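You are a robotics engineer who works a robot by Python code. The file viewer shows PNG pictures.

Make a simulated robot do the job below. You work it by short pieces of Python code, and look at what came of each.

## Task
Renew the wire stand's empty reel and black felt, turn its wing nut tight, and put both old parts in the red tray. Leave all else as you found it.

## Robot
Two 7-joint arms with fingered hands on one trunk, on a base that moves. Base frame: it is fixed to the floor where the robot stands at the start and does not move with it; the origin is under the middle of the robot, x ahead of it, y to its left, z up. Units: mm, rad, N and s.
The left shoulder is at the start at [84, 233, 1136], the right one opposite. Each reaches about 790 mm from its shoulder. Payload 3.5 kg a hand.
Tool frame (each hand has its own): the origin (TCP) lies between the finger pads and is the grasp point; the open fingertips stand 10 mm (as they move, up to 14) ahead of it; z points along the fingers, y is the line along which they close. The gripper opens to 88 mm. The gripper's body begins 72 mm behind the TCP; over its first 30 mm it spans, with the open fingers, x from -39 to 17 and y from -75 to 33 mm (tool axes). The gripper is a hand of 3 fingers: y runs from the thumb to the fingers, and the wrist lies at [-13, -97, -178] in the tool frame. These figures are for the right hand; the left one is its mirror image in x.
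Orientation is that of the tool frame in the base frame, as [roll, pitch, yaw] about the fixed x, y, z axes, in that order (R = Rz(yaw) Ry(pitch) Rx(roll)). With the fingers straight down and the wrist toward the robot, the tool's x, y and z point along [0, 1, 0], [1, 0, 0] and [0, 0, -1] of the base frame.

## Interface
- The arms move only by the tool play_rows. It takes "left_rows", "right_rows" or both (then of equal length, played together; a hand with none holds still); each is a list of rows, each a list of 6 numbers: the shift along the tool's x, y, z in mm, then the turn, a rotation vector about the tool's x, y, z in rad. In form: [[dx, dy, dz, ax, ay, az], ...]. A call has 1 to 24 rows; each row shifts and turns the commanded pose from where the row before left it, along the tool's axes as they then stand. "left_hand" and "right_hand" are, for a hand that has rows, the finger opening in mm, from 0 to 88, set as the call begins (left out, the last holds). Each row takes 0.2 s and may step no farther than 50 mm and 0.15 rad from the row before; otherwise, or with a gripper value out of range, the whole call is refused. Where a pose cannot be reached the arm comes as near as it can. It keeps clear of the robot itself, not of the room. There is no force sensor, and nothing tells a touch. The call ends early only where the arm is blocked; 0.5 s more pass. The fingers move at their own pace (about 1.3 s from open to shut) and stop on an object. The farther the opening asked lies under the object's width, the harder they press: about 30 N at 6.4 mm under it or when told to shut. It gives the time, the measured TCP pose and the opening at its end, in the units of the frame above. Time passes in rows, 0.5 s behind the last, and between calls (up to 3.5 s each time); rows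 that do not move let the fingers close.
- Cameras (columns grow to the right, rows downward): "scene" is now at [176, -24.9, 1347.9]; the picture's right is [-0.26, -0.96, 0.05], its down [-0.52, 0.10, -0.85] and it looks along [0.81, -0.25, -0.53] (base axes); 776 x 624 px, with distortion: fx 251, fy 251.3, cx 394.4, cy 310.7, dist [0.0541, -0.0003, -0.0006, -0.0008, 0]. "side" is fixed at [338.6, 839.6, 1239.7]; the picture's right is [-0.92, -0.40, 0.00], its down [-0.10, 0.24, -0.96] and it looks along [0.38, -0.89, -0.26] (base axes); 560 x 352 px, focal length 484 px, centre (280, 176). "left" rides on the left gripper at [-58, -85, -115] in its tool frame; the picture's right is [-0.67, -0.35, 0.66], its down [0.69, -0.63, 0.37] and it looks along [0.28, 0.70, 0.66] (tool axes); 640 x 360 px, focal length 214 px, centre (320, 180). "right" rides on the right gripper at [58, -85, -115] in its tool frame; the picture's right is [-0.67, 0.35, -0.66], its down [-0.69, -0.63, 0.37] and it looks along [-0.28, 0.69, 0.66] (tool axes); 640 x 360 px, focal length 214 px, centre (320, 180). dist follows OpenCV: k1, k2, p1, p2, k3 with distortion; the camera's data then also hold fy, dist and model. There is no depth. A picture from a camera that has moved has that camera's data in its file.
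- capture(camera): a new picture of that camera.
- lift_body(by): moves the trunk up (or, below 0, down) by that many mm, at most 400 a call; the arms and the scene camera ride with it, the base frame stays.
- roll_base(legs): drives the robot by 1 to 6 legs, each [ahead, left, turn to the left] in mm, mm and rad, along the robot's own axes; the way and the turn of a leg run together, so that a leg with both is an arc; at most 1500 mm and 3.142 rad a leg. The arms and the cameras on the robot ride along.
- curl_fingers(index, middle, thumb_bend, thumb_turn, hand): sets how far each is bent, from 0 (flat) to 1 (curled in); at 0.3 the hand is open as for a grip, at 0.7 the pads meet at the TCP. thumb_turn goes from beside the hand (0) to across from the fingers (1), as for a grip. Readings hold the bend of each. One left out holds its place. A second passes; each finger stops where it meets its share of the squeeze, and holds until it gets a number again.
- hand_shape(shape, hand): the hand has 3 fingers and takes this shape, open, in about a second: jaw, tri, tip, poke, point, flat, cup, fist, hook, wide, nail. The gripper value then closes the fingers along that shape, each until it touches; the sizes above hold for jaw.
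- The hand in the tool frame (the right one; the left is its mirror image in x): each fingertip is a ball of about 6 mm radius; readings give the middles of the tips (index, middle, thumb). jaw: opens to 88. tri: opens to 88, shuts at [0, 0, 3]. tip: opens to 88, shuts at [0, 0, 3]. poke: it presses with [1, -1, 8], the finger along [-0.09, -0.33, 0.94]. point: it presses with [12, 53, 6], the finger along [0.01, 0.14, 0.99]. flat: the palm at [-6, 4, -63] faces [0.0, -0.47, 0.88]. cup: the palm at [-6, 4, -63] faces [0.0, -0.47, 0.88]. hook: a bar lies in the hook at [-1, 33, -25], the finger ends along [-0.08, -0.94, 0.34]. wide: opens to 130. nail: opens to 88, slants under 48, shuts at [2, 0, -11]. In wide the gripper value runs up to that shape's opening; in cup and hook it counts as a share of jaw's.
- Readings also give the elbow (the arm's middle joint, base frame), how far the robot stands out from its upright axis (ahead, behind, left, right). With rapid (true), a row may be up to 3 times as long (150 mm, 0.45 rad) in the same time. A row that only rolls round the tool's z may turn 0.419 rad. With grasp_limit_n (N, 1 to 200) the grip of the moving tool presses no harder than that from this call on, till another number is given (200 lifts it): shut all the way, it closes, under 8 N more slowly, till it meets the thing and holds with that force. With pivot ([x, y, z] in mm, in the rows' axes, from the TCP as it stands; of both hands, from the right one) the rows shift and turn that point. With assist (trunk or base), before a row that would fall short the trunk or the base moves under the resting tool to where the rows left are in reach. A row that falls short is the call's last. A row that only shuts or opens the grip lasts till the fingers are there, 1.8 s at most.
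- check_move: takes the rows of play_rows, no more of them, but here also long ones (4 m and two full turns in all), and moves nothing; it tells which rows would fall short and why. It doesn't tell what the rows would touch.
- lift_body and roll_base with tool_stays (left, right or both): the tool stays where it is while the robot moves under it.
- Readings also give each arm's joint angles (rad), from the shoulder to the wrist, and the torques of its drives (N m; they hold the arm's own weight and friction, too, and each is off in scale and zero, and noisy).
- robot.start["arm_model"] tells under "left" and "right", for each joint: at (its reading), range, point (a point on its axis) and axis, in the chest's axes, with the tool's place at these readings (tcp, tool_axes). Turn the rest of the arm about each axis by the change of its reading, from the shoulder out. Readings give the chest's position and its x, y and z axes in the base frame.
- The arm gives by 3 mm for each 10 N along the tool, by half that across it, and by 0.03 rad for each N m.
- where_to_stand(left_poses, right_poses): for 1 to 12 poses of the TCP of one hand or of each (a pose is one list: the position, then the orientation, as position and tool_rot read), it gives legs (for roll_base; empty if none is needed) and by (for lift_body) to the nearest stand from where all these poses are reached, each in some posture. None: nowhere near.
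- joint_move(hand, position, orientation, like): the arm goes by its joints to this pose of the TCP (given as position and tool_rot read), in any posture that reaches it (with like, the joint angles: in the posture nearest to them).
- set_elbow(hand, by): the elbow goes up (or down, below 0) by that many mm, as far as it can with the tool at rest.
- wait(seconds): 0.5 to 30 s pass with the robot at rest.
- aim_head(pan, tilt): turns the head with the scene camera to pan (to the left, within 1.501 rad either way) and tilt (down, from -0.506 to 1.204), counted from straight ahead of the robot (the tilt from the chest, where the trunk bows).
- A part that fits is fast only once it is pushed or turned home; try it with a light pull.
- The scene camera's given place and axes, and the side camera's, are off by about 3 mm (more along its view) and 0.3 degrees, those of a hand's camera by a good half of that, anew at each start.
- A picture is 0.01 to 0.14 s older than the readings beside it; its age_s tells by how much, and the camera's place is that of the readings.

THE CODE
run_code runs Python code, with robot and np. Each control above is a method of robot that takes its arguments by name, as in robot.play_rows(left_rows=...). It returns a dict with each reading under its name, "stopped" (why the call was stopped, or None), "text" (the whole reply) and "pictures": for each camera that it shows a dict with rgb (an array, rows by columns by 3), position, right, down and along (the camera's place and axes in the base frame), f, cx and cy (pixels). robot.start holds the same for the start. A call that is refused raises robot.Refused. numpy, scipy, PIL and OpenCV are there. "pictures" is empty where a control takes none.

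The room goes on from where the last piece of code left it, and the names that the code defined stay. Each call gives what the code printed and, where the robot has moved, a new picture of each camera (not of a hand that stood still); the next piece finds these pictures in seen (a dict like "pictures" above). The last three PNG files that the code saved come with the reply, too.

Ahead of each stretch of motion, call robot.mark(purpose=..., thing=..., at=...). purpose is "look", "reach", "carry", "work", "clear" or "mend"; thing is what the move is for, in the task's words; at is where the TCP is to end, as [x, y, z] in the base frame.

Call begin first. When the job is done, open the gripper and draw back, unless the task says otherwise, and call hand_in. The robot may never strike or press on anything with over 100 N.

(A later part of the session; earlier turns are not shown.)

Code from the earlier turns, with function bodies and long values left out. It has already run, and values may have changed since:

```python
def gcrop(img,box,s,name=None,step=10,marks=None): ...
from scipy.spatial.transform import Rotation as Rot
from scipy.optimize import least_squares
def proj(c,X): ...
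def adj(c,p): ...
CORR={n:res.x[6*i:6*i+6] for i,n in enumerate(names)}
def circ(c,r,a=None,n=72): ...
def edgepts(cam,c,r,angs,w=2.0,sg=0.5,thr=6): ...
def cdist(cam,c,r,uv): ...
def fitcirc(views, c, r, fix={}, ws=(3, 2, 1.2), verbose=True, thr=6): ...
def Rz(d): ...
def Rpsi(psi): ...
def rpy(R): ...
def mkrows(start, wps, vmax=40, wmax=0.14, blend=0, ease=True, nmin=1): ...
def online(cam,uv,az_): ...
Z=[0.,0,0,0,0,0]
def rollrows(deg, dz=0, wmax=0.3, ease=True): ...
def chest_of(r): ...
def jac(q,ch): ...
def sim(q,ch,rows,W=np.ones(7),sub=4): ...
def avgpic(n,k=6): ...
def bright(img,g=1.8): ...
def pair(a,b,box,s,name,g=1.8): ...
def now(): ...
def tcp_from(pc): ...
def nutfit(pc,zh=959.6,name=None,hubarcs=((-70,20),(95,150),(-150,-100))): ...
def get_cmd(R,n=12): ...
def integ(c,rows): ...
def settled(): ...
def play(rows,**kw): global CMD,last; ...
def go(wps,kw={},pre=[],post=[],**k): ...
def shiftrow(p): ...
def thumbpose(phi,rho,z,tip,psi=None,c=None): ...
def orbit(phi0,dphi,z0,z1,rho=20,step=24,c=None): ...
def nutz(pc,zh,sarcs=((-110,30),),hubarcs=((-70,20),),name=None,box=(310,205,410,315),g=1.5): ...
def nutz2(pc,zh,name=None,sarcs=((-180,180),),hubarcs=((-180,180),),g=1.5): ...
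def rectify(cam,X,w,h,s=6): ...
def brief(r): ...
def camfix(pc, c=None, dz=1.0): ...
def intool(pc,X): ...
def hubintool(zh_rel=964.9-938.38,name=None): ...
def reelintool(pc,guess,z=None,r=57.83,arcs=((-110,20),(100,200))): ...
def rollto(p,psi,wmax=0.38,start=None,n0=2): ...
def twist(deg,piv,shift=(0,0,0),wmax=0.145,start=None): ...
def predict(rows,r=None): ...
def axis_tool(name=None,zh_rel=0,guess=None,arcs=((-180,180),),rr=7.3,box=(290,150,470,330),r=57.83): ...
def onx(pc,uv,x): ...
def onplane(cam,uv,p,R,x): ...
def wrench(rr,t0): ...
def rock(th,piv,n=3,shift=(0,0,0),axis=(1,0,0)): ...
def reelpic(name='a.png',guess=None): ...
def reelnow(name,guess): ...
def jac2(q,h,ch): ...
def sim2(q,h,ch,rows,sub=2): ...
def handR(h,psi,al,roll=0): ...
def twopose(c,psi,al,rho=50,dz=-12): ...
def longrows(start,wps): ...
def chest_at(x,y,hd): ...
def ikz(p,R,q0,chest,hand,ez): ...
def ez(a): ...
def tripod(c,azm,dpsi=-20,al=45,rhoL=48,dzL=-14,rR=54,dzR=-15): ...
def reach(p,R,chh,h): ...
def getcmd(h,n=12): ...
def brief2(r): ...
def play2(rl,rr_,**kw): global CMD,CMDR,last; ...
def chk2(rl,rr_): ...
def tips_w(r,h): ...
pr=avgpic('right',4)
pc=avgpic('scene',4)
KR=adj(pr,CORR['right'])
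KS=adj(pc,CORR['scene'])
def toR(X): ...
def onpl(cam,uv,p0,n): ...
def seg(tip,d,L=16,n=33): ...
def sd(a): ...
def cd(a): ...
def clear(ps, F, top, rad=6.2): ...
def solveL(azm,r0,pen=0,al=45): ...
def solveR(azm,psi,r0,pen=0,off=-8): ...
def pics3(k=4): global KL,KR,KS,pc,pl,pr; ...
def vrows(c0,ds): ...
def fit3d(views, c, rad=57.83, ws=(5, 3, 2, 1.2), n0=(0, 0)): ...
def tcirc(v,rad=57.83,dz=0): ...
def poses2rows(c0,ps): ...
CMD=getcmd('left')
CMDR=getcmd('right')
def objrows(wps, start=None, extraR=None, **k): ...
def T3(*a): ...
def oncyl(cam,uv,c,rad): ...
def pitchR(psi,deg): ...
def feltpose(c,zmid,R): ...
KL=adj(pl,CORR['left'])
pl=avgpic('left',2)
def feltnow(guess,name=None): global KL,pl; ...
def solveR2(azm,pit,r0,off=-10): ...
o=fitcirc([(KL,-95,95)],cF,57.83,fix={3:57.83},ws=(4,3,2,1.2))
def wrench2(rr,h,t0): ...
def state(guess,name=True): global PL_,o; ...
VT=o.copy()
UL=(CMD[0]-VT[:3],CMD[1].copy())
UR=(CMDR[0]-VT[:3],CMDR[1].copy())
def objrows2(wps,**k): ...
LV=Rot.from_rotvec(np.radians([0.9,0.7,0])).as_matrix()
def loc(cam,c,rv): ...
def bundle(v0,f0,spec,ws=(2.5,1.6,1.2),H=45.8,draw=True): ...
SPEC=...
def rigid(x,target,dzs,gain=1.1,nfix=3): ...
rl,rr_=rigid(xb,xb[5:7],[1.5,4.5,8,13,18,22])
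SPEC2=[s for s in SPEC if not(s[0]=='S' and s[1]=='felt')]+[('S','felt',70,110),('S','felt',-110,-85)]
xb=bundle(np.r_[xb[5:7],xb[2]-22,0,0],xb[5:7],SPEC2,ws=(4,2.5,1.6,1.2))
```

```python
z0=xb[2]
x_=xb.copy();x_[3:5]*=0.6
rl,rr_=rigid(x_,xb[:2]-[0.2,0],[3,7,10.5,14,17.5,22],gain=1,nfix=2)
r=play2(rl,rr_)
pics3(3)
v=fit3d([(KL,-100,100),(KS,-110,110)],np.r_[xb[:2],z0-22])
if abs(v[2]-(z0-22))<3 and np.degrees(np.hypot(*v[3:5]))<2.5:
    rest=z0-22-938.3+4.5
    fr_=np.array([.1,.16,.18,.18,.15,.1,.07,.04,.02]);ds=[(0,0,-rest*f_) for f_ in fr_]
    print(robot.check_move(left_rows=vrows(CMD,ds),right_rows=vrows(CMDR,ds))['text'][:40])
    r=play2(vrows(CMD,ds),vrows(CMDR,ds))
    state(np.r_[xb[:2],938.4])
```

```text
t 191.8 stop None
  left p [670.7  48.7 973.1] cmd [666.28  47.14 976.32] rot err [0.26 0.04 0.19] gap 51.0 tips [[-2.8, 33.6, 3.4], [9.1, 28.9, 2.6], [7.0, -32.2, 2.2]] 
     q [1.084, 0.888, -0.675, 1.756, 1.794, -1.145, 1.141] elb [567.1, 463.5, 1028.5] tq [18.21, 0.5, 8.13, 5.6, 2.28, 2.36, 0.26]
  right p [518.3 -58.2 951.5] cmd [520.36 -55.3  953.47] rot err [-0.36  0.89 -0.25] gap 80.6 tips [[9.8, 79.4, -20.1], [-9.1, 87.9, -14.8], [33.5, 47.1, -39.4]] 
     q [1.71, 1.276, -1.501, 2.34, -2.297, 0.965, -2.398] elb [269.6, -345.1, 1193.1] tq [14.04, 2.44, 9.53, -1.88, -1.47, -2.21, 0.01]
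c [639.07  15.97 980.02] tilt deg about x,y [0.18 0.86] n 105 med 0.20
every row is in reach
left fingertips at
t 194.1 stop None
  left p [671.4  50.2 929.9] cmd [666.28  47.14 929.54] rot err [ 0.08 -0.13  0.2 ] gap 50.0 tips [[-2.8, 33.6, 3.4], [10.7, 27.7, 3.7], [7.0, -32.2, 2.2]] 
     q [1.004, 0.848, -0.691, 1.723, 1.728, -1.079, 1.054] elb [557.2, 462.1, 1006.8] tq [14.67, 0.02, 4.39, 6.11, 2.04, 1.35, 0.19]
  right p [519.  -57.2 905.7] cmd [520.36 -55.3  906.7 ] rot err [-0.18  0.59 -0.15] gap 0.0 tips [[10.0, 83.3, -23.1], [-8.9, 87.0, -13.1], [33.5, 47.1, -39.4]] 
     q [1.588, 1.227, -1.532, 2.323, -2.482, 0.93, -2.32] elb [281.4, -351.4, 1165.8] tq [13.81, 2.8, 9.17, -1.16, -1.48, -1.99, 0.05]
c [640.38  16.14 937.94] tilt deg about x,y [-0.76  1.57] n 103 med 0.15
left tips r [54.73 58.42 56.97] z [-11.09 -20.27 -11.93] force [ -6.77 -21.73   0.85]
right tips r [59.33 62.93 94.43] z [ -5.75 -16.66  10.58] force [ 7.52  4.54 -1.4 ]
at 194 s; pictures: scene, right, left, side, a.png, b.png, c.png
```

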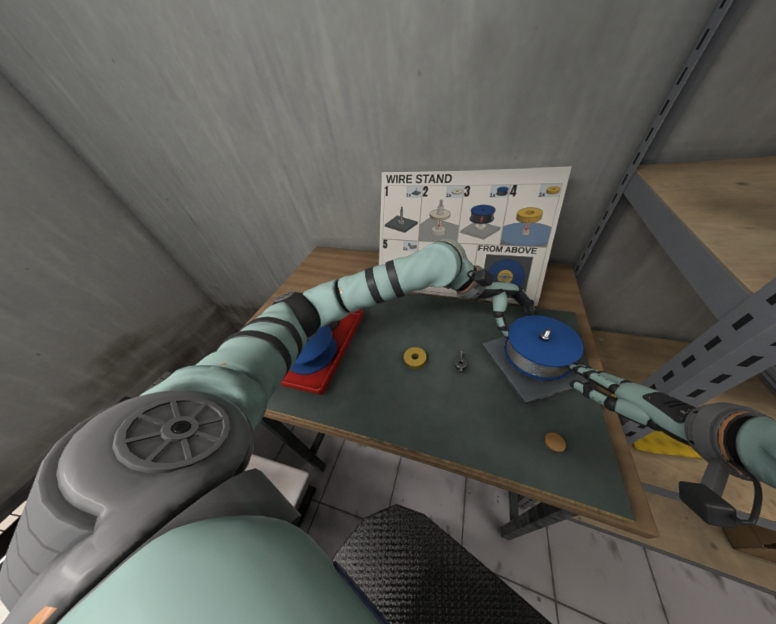

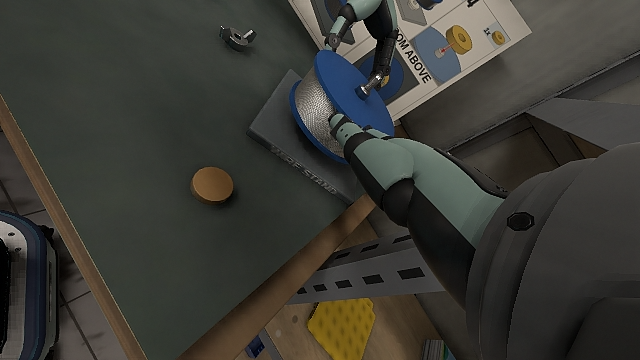

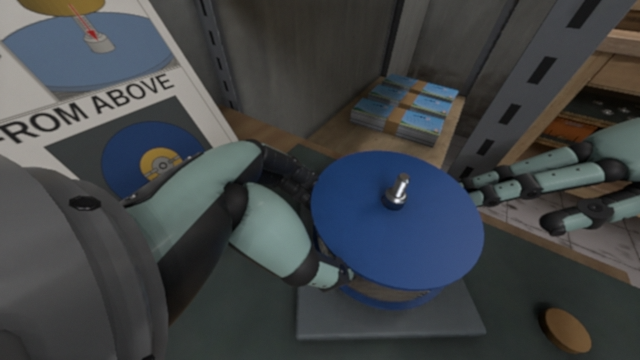

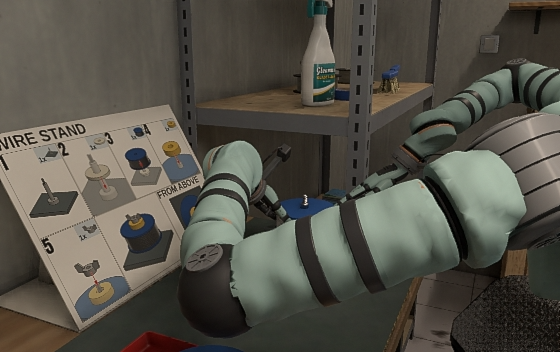

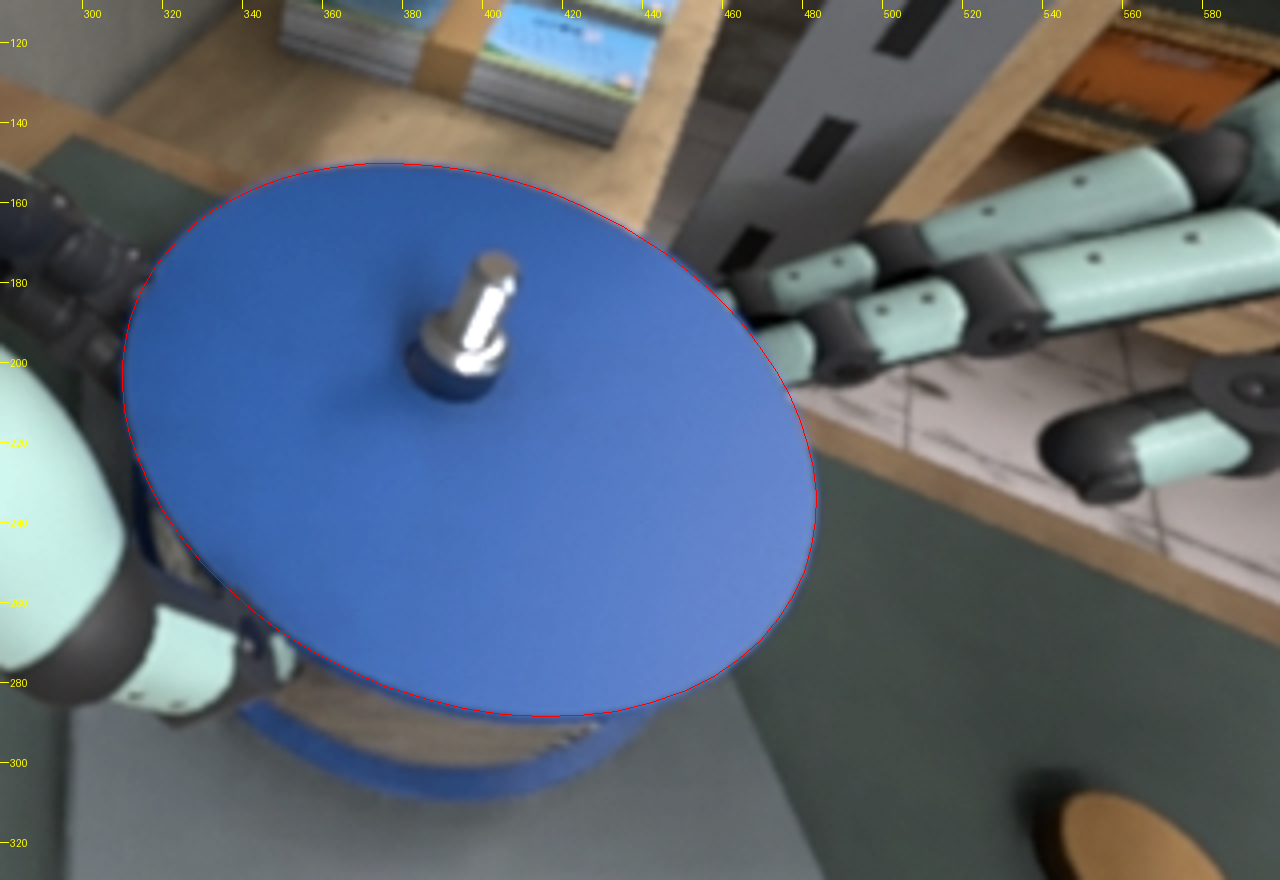

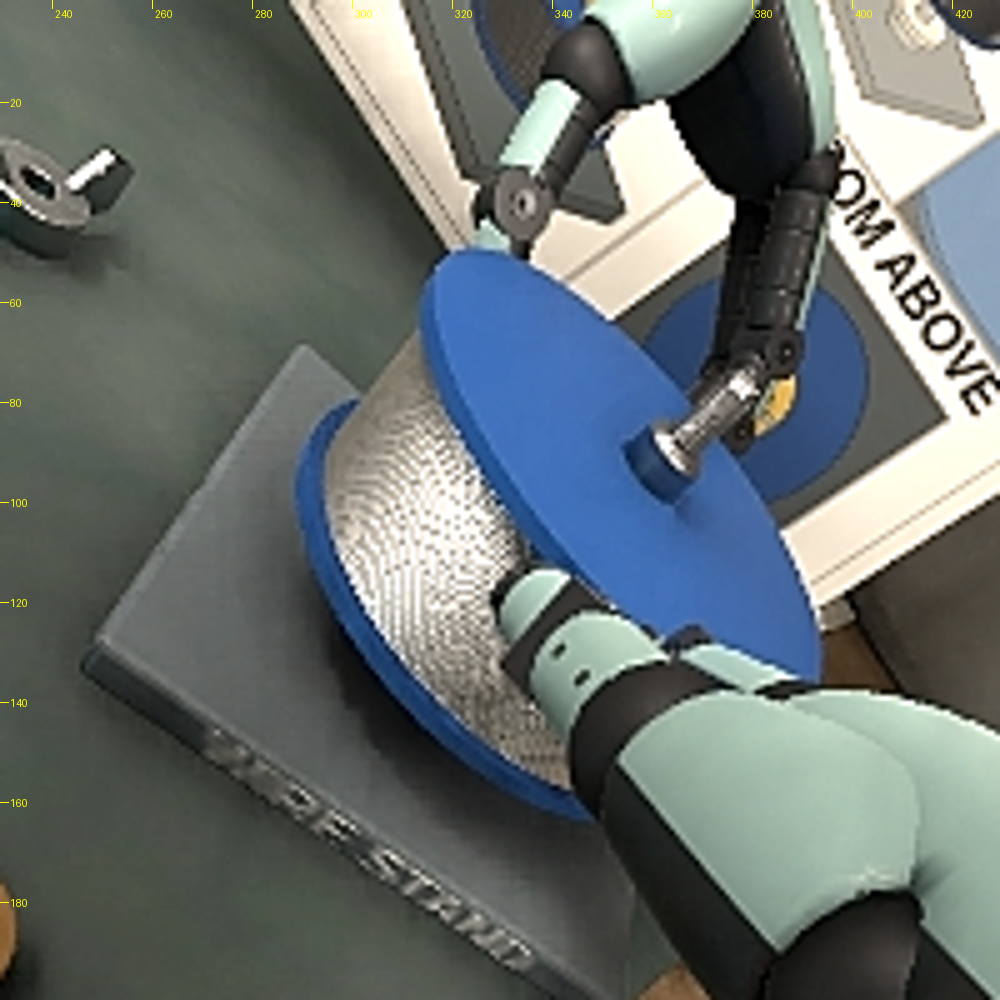

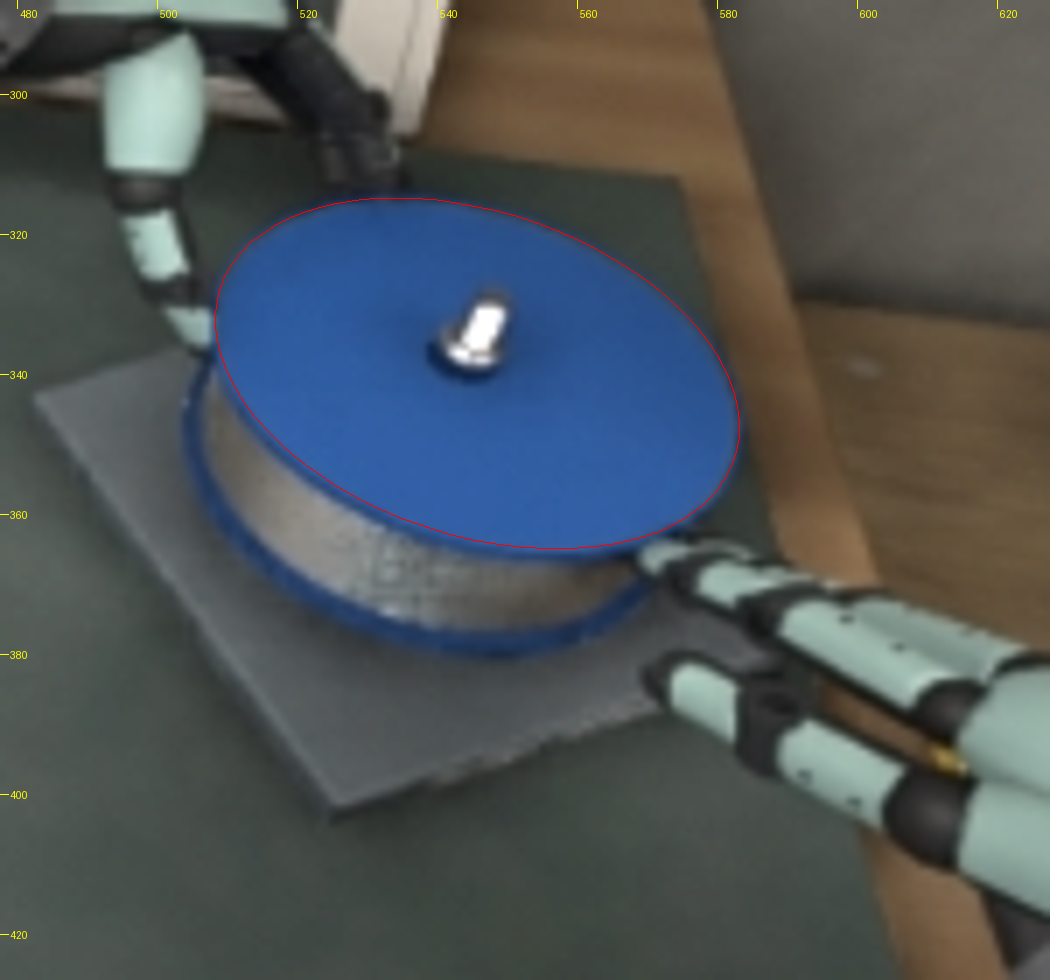

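```python
e=ez(47)
a1,eL=mkrows(CMD,[(CMD[0]+9*e+[0,0,-2],CMD[1],5),(CMD[0]+26*e+[0,0,6],CMD[1],2.5),(CMD[0]+34*e+[0,0,50],CMD[1],1.2)],vmax=42,blend=.5)
b1,eR=mkrows(CMDR,[(CMDR[0]-9*e+[0,0,-4],CMDR[1],5),(CMDR[0]-22*e+[0,0,-1],CMDR[1],2.5),(CMDR[0]+[-38,-25,14],CMDR[1],2)],vmax=42,blend=.5)
chk2(a1,b1)
robot.mark(purpose='clear',thing='full reel',at=[float(x) for x in eL[0].round(0)])
r=play2(a1,b1)
pics3(3);v=fit3d([(KL,-100,100),(KS,-110,110)],np.r_[639,16,938.3])
RS=Rpsi(-70);SPW=np.array([599.,246,874.1])
so=fitcirc([(KS,-110,110)],SPW,24.2,fix={2:874.1},ws=(3,2,1.2));SPW=so[:3]
GS=(SPW-RS@np.array([0.9,0,-0.9]),RS)
rl,e1=mkrows(CMD,[(np.array([665,160,975.]),handR('left',-55,22)),(GS[0]+[6,-6,55],RS),(GS[0]+[0,0,26],RS,1.6)],vmax=36,wmax=.12,blend=1.0)
t_=robot.check_move(left_rows=rl)['text'];print(len(rl),t_);predict(rl)
assert t_.startswith('every')
robot.mark(purpose='reach',thing='spacer',at=[float(x) for x in GS[0].round(0)])
r=play(rl,left_hand=66)
pics3()
o=fitcirc([(KL,-110,70)],SPW,24.2,fix={3:24.2},ws=(4,3,2,1.2))
o=fitcirc([(KL,-110,70)],o[:3],24.2,fix={2:874.1},ws=(4,3,2,1.2))
PL_=tcp_from(pl);SPC=CMD[0]+CMD[1]@intool(pl,o[:3]);print(PL_[0]-CMD[0],'in cmd',SPC)
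gcrop(bright(pl['rgb'],1.3),(260,150,440,320),6,'b.png',step=10,marks=[proj(KL,circ(o,o[3])),proj(KL,circ(o[:3]-[0,0,11.6],o[3])),proj(KL,circ(o,7.7))])
```

```text
5 rows every row is in reach
left fingertips at the last pose, as now bent (base frame): [[714.0, 48.0, 977.0], [714.0, 59.0, 968.0], [667.0, 95.0, 976.0]]
right fingertips at the last pose, as now bent (base frame): [[555.0, -42.0, 949.0], [566.0, -58.0, 938.0], [513.0, -35.0, 965.0]]
left elbow z [1004. 1006. 1012. 1027. 1035.] end [ 565.  474. 1035.] [ 1.08  0.93 -0.64  1.69  1.9  -1.17  1.03] marg [1.89 1.25 1.88 0.8  0.96 1.69 1.96]
right elbow z [1165. 1165. 1170. 1178. 1182.] end [ 232. -364. 1182.] [ 1.59  1.41 -1.53  2.45 -2.43  0.89 -2.36] marg [1.38 1.16 1.03 0.06 0.37 1.94 0.64]
t 196.2 stop None
  left p [689.2  71.7 980.4] cmd [689.46  72.   979.54] rot err [-0.09  0.03 -0.07] gap 48.3 tips [[-5.4, 30.6, 3.0], [9.4, 31.2, 2.7], [0.4, -30.9, 2.3]] 
     q [1.075, 0.927, -0.646, 1.695, 1.895, -1.161, 1.035] elb [563.5, 473.9, 1036.4] tq [14.31, 6.52, 6.28, 0.89, 0.21, 0.31, -0.01]
  right p [481.1 -81.2 921.7] cmd [482.36 -80.3  920.7 ] rot err [-0.11 -0.06 -0.07] gap 80.6 tips [[9.1, 81.1, -20.6], [-9.5, 85.9, -13.7], [33.5, 47.1, -39.4]] 
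     q [1.587, 1.398, -1.524, 2.45, -2.436, 0.895, -2.356] elb [231.9, -364.3, 1181.6] tq [9.26, 3.96, 4.51, -0.3, -0.2, -0.06, -0.07]
c [640.35  15.22 937.28] tilt deg about x,y [0.56 0.92] n 105 med 0.14
[597.86 247.61 874.1   23.96] n 55 med 0.07
11 every row is in reach
left fingertips at the last pose, as now bent (base frame): [[604.0, 217.0, 896.0], [618.0, 222.0, 896.0], [587.0, 277.0, 897.0]]
elbow z [1038. 1044. 1050. 1056. 1061. 1064. 1066. 1071. 1073. 1069. 1064.] end [ 468.  612. 1064.] 
 q end [ 0.55  1.37 -0.42  2.3   1.68 -1.16  0.39] min margin [1.7  1.18 1.93 0.22 0.9  1.54 2.  ]
t 198.8 stop None p [598.4 248.1 899.3] psi -70.0 gap 64.3 tips [[-4.4, 38.7, 3.7], [10.2, 38.6, 3.1], [-0.8, -40.2, 2.2]] elb [468.8, 611.7, 1063.1] tq [8.4, 9.74, 5.6, 0.25, 0.15, 0.11, 0.02]
   settled [597.56 247.72 899.2 ] psi -69.9 [-0.15 -0.11] | cmd [597.01 247.31 899.2 ] -70.0
[599.04 247.26 873.75  24.2 ] n 45 med 0.05
[598.82 247.41 874.1   24.14] n 45 med 0.05
[ 0.54  0.41 -0.  ] in cmd [598.35 247.04 874.1 ]
at 199 s; pictures: scene, right, left, side, b.png
```

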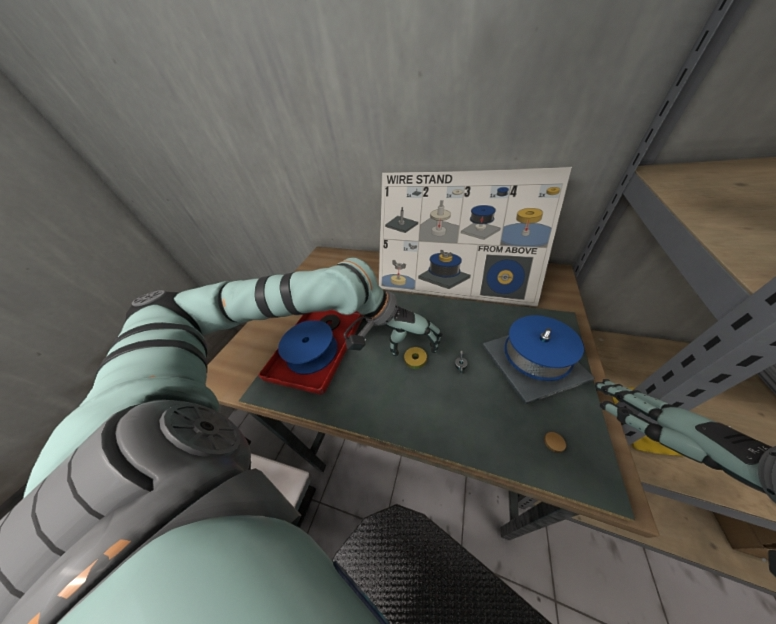

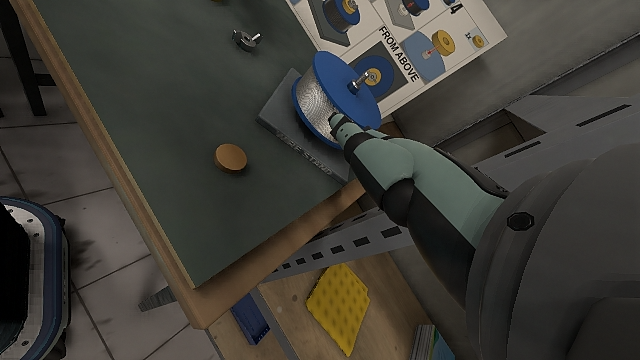

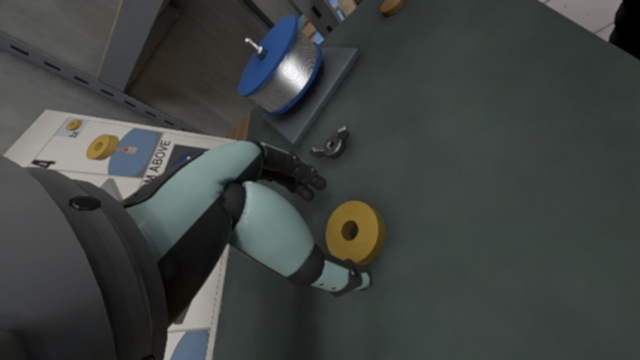

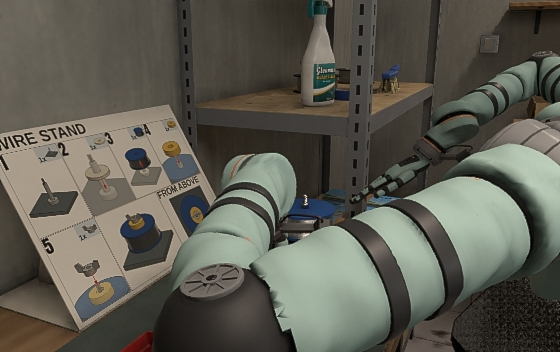

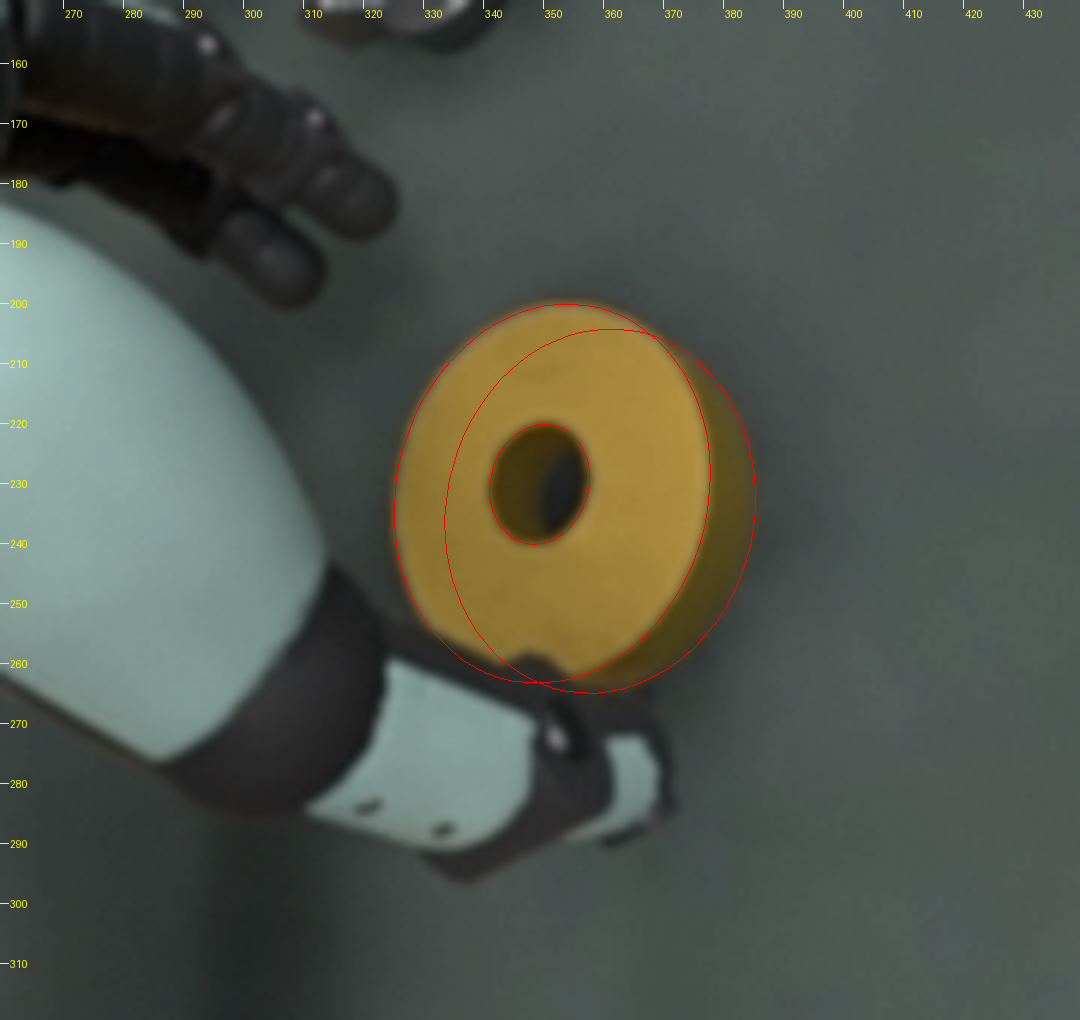

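```python
GS=(SPC-RS@np.array([0.9,-0.3,-0.9])+[0,0,-0.4],RS)
robot.mark(purpose='reach',thing='spacer',at=[float(x) for x in GS[0].round(0)])
r=go([GS],vmax=10)
def ringnow(guess,rad,name=None,th=11.6):
    global pl,KL
    pl=avgpic('left',3);KL=adj(pl,CORR['left']);p,R=tcp_from(pl)
    o=fitcirc([(KL,-125,55)],p+R@np.array(guess,float),rad,fix={3:rad},ws=(4,3,2,1.2),verbose=False);u=intool(pl,o[:3]);print('top in tool',u,'world',o[:3])
    if name: gcrop(bright(pl['rgb'],1.3),(250,140,430,310),6,name,step=10,marks=[proj(KL,circ(o,o[3])),proj(KL,circ(o[:3]-[0,0,th],o[3])),proj(KL,circ(o,7.7))])
    return u
u=ringnow((0.9,-0.3,-0.9),24.2);d=u-[0.9,-0.3,-0.9]
assert np.linalg.norm(d)<3
r=play([[float(x) for x in d*[1,1,.5]]+[0,0,0]]+[Z]*5,left_hand=0,grasp_limit_n=8)
u=ringnow((0.9,-0.3,-0.9),24.2,'a.png')
assert 35<r['left_finger_gap']<50
AXC=np.array([638.6,16.0,0])
T_=AXC+[0,0,982]-RS@np.array([u[0],u[1],0])
pre=vrows(CMD,[(0,0,2),(0,0,5),(0,0,9)])
rl,e1=mkrows(integ(CMD,pre),[(CMD[0]+[6,-12,55],RS),(np.array([625,105,995.]),RS),(T_+[0,0,14],RS),(T_,RS,2)],vmax=28,blend=1.0)
rl=pre+rl
print(np.array([integ(CMD,rl[:i+1])[0] for i in range(len(rl))]).round().T)
assert robot.check_move(left_rows=rl)['text'].startswith('every')
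robot.mark(purpose='carry',thing='spacer',at=[float(x) for x in (AXC+[0,0,949]).round(0)])
r=play(rl)
u=ringnow(u,24.2)
o=fitcirc([(KL,-130,-35),(KL,100,200)],np.array([639.3,16,938.3]),57.83,fix={3:57.83},ws=(4,3,2,1.2));ua=intool(pl,o[:3]);print('axis in tool',ua)
gcrop(bright(pl['rgb'],1.4),(250,130,480,360),4.5,'b.png',step=20,marks=[proj(KL,circ(o,57.83)),proj(KL,circ(o,7))])
```

```text
4 rows
t 199.8 stop None p [596.2 246.  872.2] psi -69.9 gap 64.3 tips [[-4.4, 38.7, 3.7], [10.2, 38.6, 3.1], [-0.8, -40.2, 2.2]] elb [464.2, 607.4, 1046.7] tq [7.73, 9.0, 5.57, 0.73, 0.04, 0.17, 0.04]
   settled [597.15 246.49 872.13] psi -70.0 [-0.19 -0.1 ] | cmd [597.6  246.46 872.8 ] -70.0
top in tool [ 1.26 -0.73 -1.22] world [598.08 247.61 873.35]
t 202.1 stop None p [596.2 246.5 872. ] psi -69.9 gap 39.7 tips [[-5.4, 26.3, 2.8], [9.4, 25.3, 3.4], [0.2, -26.9, 1.6]] elb [463.4, 607.4, 1042.6] tq [8.18, 9.67, 5.59, 0.9, 0.13, 0.18, 0.02]
   settled [597.1  246.94 871.94] psi -70.0 [-0.16 -0.08] | cmd [597.79 246.98 872.97] -70.0
top in tool [ 2.15  0.51 -1.17] world [599.29 247.2  873.1 ]
[[598. 598. 598. 600. 604. 608. 612. 616. 620. 624. 628. 631. 634. 636. 636.]
 [247. 247. 247. 243. 230. 210. 185. 161. 136. 111.  85.  57.  32.  16.  16.]
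 [875. 880. 889. 902. 925. 941. 954. 966. 979. 990. 995. 996. 995. 989. 982.]]
t 205.5 stop None p [636.6  14.2 981.3] psi -69.9 gap 38.4 tips [[-4.8, 26.5, 2.4], [9.2, 24.3, 2.9], [-0.8, -27.1, 2.6]] elb [593.8, 384.1, 1073.8] tq [15.43, 4.95, 7.28, 0.71, -0.12, 0.31, -0.02]
   settled [634.67  14.6  982.62] psi -69.8 [-0.3  -0.05] | cmd [636.41  15.75 982.  ] -70.0
top in tool [4.9  5.41 5.35] world [641.11  11.21 977.23]
[637.69  14.82 937.53  57.83] n 49 med 0.12
axis in tool [ 3.14  0.88 45.06]
at 206 s; pictures: scene, left, side, a.png, b.png
```

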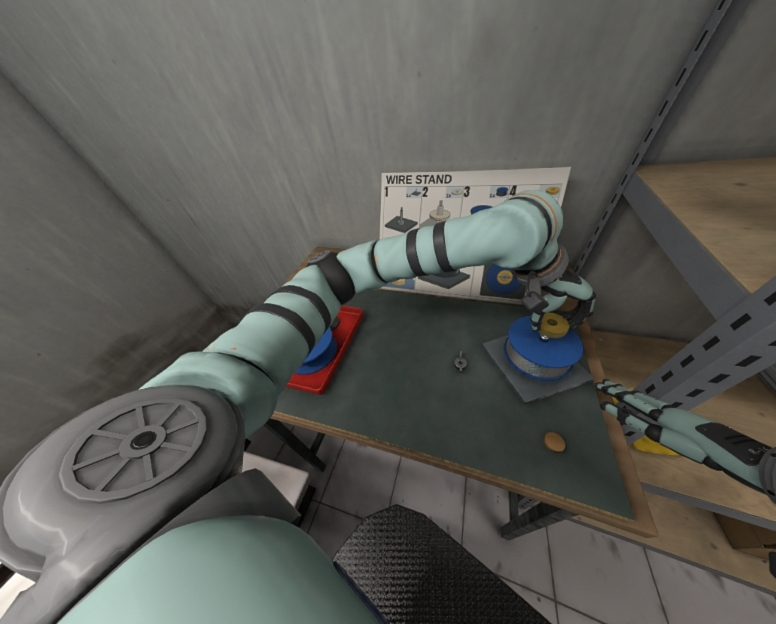

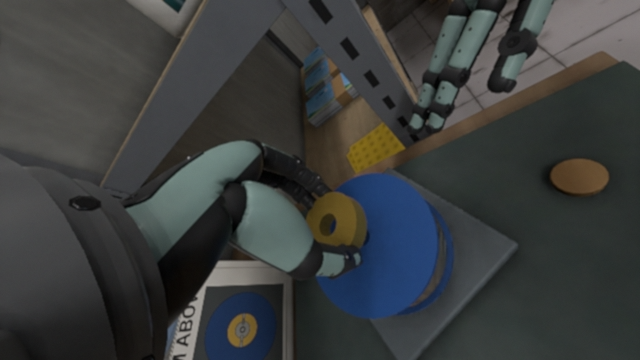

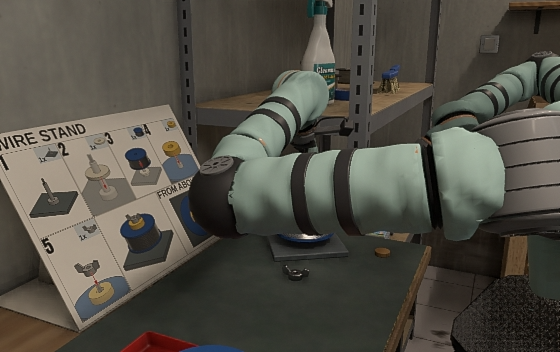

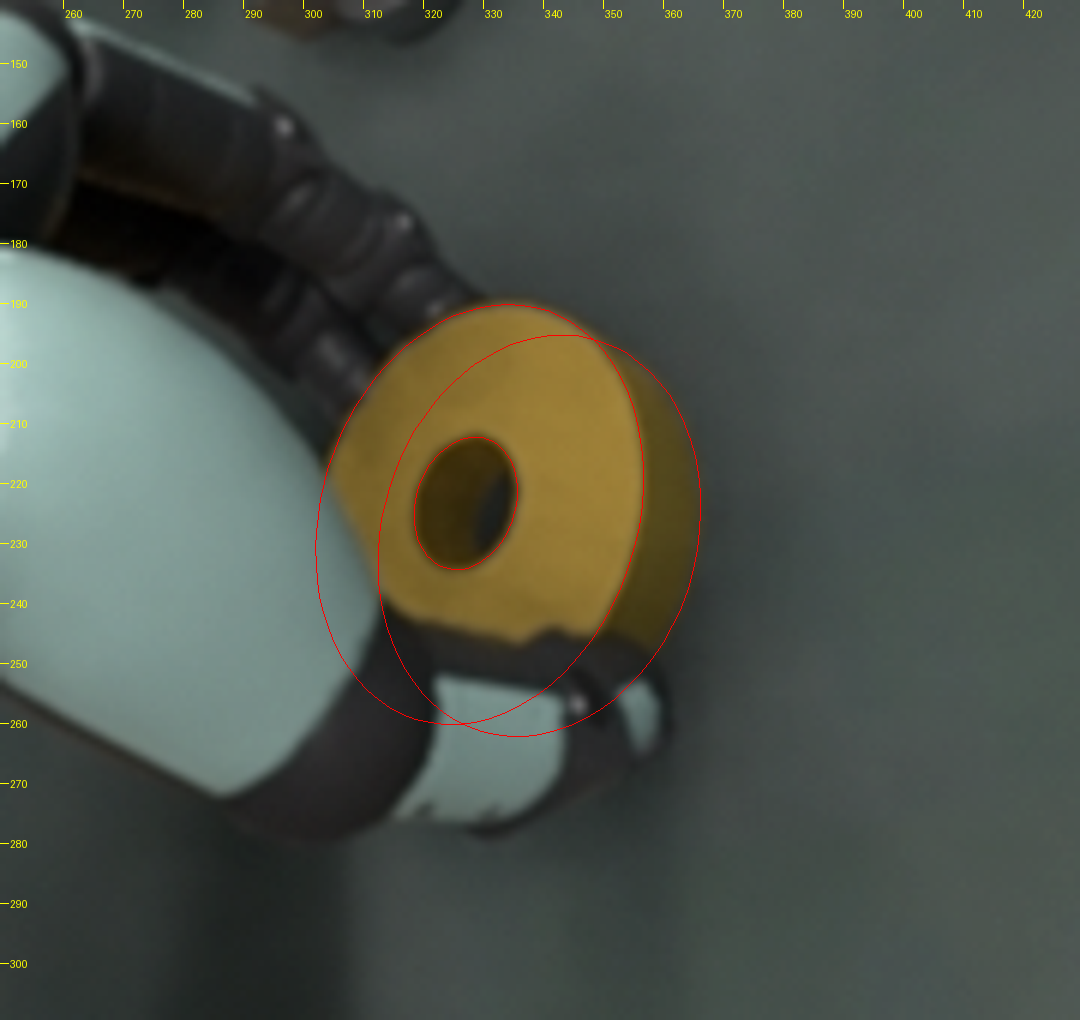

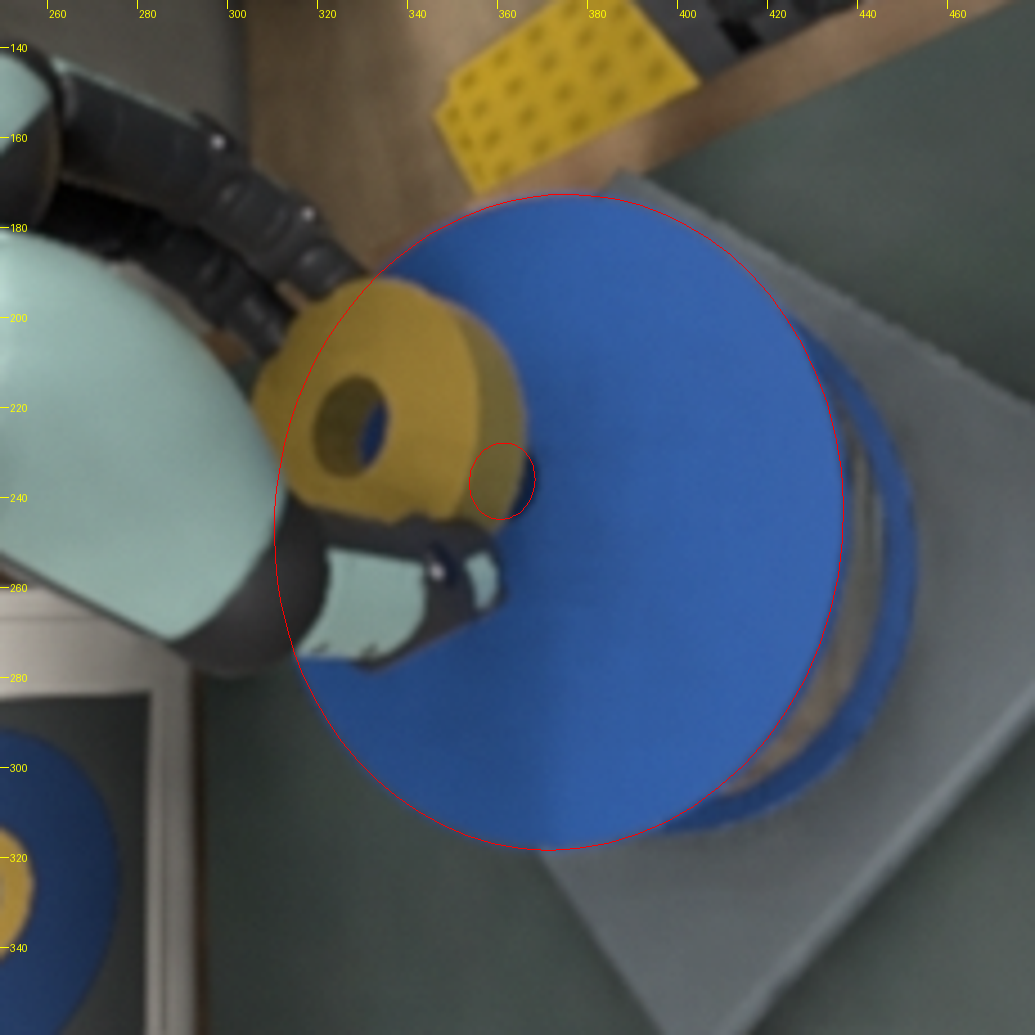

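```python
def ringfit(cams,v0,rad,rh,H,spec,ws=(3,2,1.2),thr=4):
    x=np.array(v0,float)
    def geom(x,k,what):
        c2=loc(cams[k],x[:3],x[3:5]);return (c2,)+{'top':(np.zeros(3),rad),'bore':(np.zeros(3),rh),'bot':(np.array([0,0,-H]),rad)}[what]
    for w in ws:
        E=[]
        for k,what,a0,a1 in spec:
            cm,c,r0=geom(x,k,what);base=np.arctan2(c[1]-cm['position'][1],c[0]-cm['position'][0])
            ep=edgepts(cm,c,r0,base+np.radians(np.arange(a0,a1,5. if r0>10 else 12.)),w,thr=thr)
            if ep:E.append((k,what,np.array([q[1] for q in ep])))
        rs=least_squares(lambda x:np.concatenate([cdist(*geom(x,k,what),uv) for k,what,uv in E]),x,loss='soft_l1',f_scale=.3,x_scale=[1,1,1,.03,.03]);x=rs.x
    bot=x[:3]+Rot.from_rotvec([x[3],x[4],0]).as_matrix()@[0,0,-H]
    print('top',x[:3],'tilt',np.degrees(x[3:5]),'bottom',bot,'med %.2f'%np.median(np.abs(rs.fun)),[(k,w,len(u)) for k,w,u in E])
    mk={k:[proj(geom(x,k,w)[0],circ(*geom(x,k,w)[1:])) for w in('top','bore','bot')] for k in cams}
    return x,bot,mk
pics3(5);PL_=tcp_from(pl)
g0=np.r_[PL_[0]+PL_[1]@[2.3,0.7,0],0,0]
x,bot,mk=ringfit({'L':KL},g0,24.2,7.7,11.6,[('L','top',-170,40),('L','bore',-180,180),('L','bot',-170,-110)])
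x2,bot2,mk2=ringfit({'L':KL,'R':KR},x,24.2,7.7,11.6,[('L','top',-170,40),('L','bore',-180,180),('L','bot',-170,-110),('R','top',-180,180),('R','bore',-180,180),('R','bot',110,250)])
print('tool top',intool(pl,x[:3]),'bottom',intool(pl,bot))
gcrop(bright(pl['rgb'],1.5),(280,170,390,280),9,'a.png',step=10,marks=mk['L'])
u_=proj(KR,x[:3]).astype(int);gcrop(bright(pr['rgb'],1.7),(u_[0]-50,u_[1]-40,u_[0]+40,u_[1]+50),11,'b.png',step=10,marks=mk2['R'])
```

```text
top [637.38  15.36 983.05] tilt [-0.23  2.65] bottom [636.84  15.32 971.46] med 0.15 [('L', 'top', 33), ('L', 'bore', 30), ('L', 'bot', 12)]
top [637.26  15.53 983.19] tilt [-0.69  2.68] bottom [636.72  15.39 971.6 ] med 0.15 [('L', 'top', 34), ('L', 'bore', 30), ('L', 'bot', 12), ('R', 'top', 67), ('R', 'bore', 30), ('R', 'bot', 24)]
tool top [ 2.8   0.22 -0.45] bottom [ 2.34  0.09 11.14]
at 206 s; pictures: a.png, b.png
```

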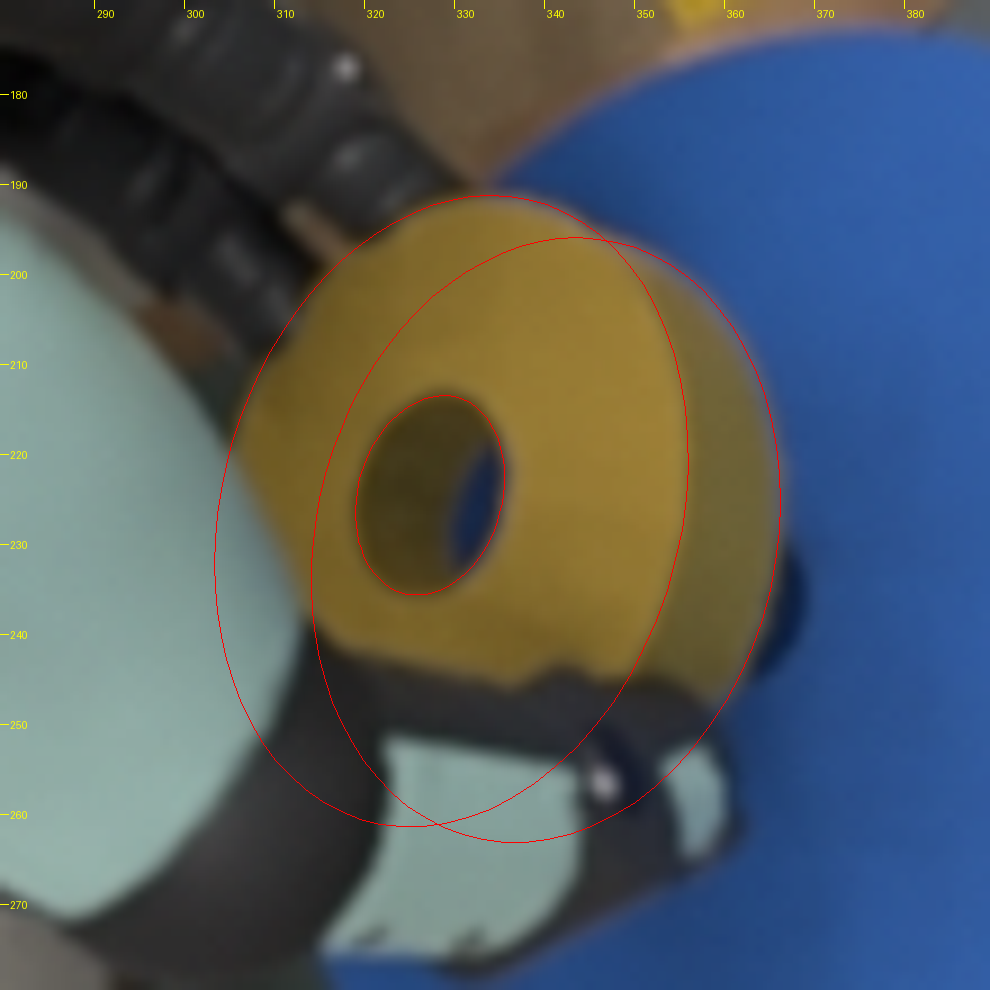

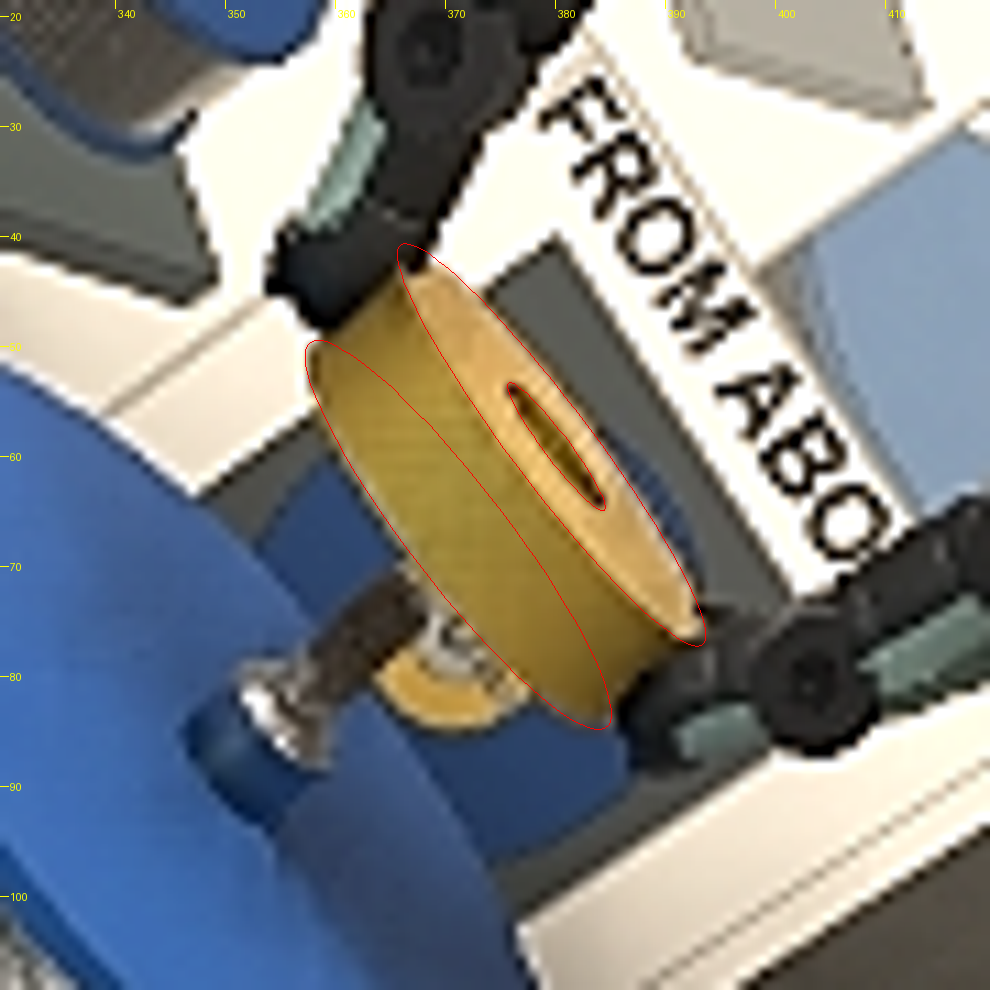

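```python
piv=CMD[0]+CMD[1]@np.array([2.6,0.15,5.3]);off_=CMD[0]-piv
ps=[]
for i,dz_ in enumerate([3,8,14,19,23,27,30.5,33,34]):
    s=min(1,(i+1)/3);Rr=Rot.from_rotvec(-np.r_[x[3:5],0]*s*0.8).as_matrix();ps.append((piv+[0.6*s,-0.5*s,-dz_]+Rr@off_,Rr@CMD[1]))
r=play(poses2rows(CMD,ps))
pics3(4);PL_=tcp_from(pl)
x,bot,mk=ringfit({'L':KL},np.r_[PL_[0]+PL_[1]@[2.8,0.2,-.5],0,0],24.2,7.7,11.6,[('L','top',-170,40),('L','bot',-170,-110)])
o=fitcirc([(KL,-130,-35),(KL,100,200)],np.array([639.3,16,938.3]),57.83,fix={3:57.83},ws=(4,3,2,1.2))
gcrop(bright(pl['rgb'],1.5),(270,160,400,290),8,'a.png',step=10,marks=mk['L'])
u_=proj(KR,x[:3]).astype(int);gcrop(bright(pr['rgb'],1.7),(u_[0]-50,u_[1]-45,u_[0]+45,u_[1]+50),11,'b.png',step=10)
```

```text
t 207.6 stop None p [637.   14.4 948. ] psi -70.1 gap 38.4 tips [[-4.7, 24.9, 2.4], [9.2, 24.3, 2.9], [-0.8, -27.1, 2.6]] elb [585.9, 383.7, 1047.7] tq [15.3, 3.98, 6.07, 0.45, 0.1, 0.13, 0.06]
   settled [636.61  14.77 948.5 ] psi -69.9 [1.99 0.26] | cmd [636.81  15.23 947.9 ] -70.0
top [640.42  14.27 947.34] tilt [ 0.31 -0.35] bottom [640.49  14.34 935.74] med 0.16 [('L', 'top', 37), ('L', 'bot', 12)]
[638.44  14.8  937.03  57.83] n 43 med 0.13
at 208 s; pictures: scene, left, side, a.png, b.png
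```

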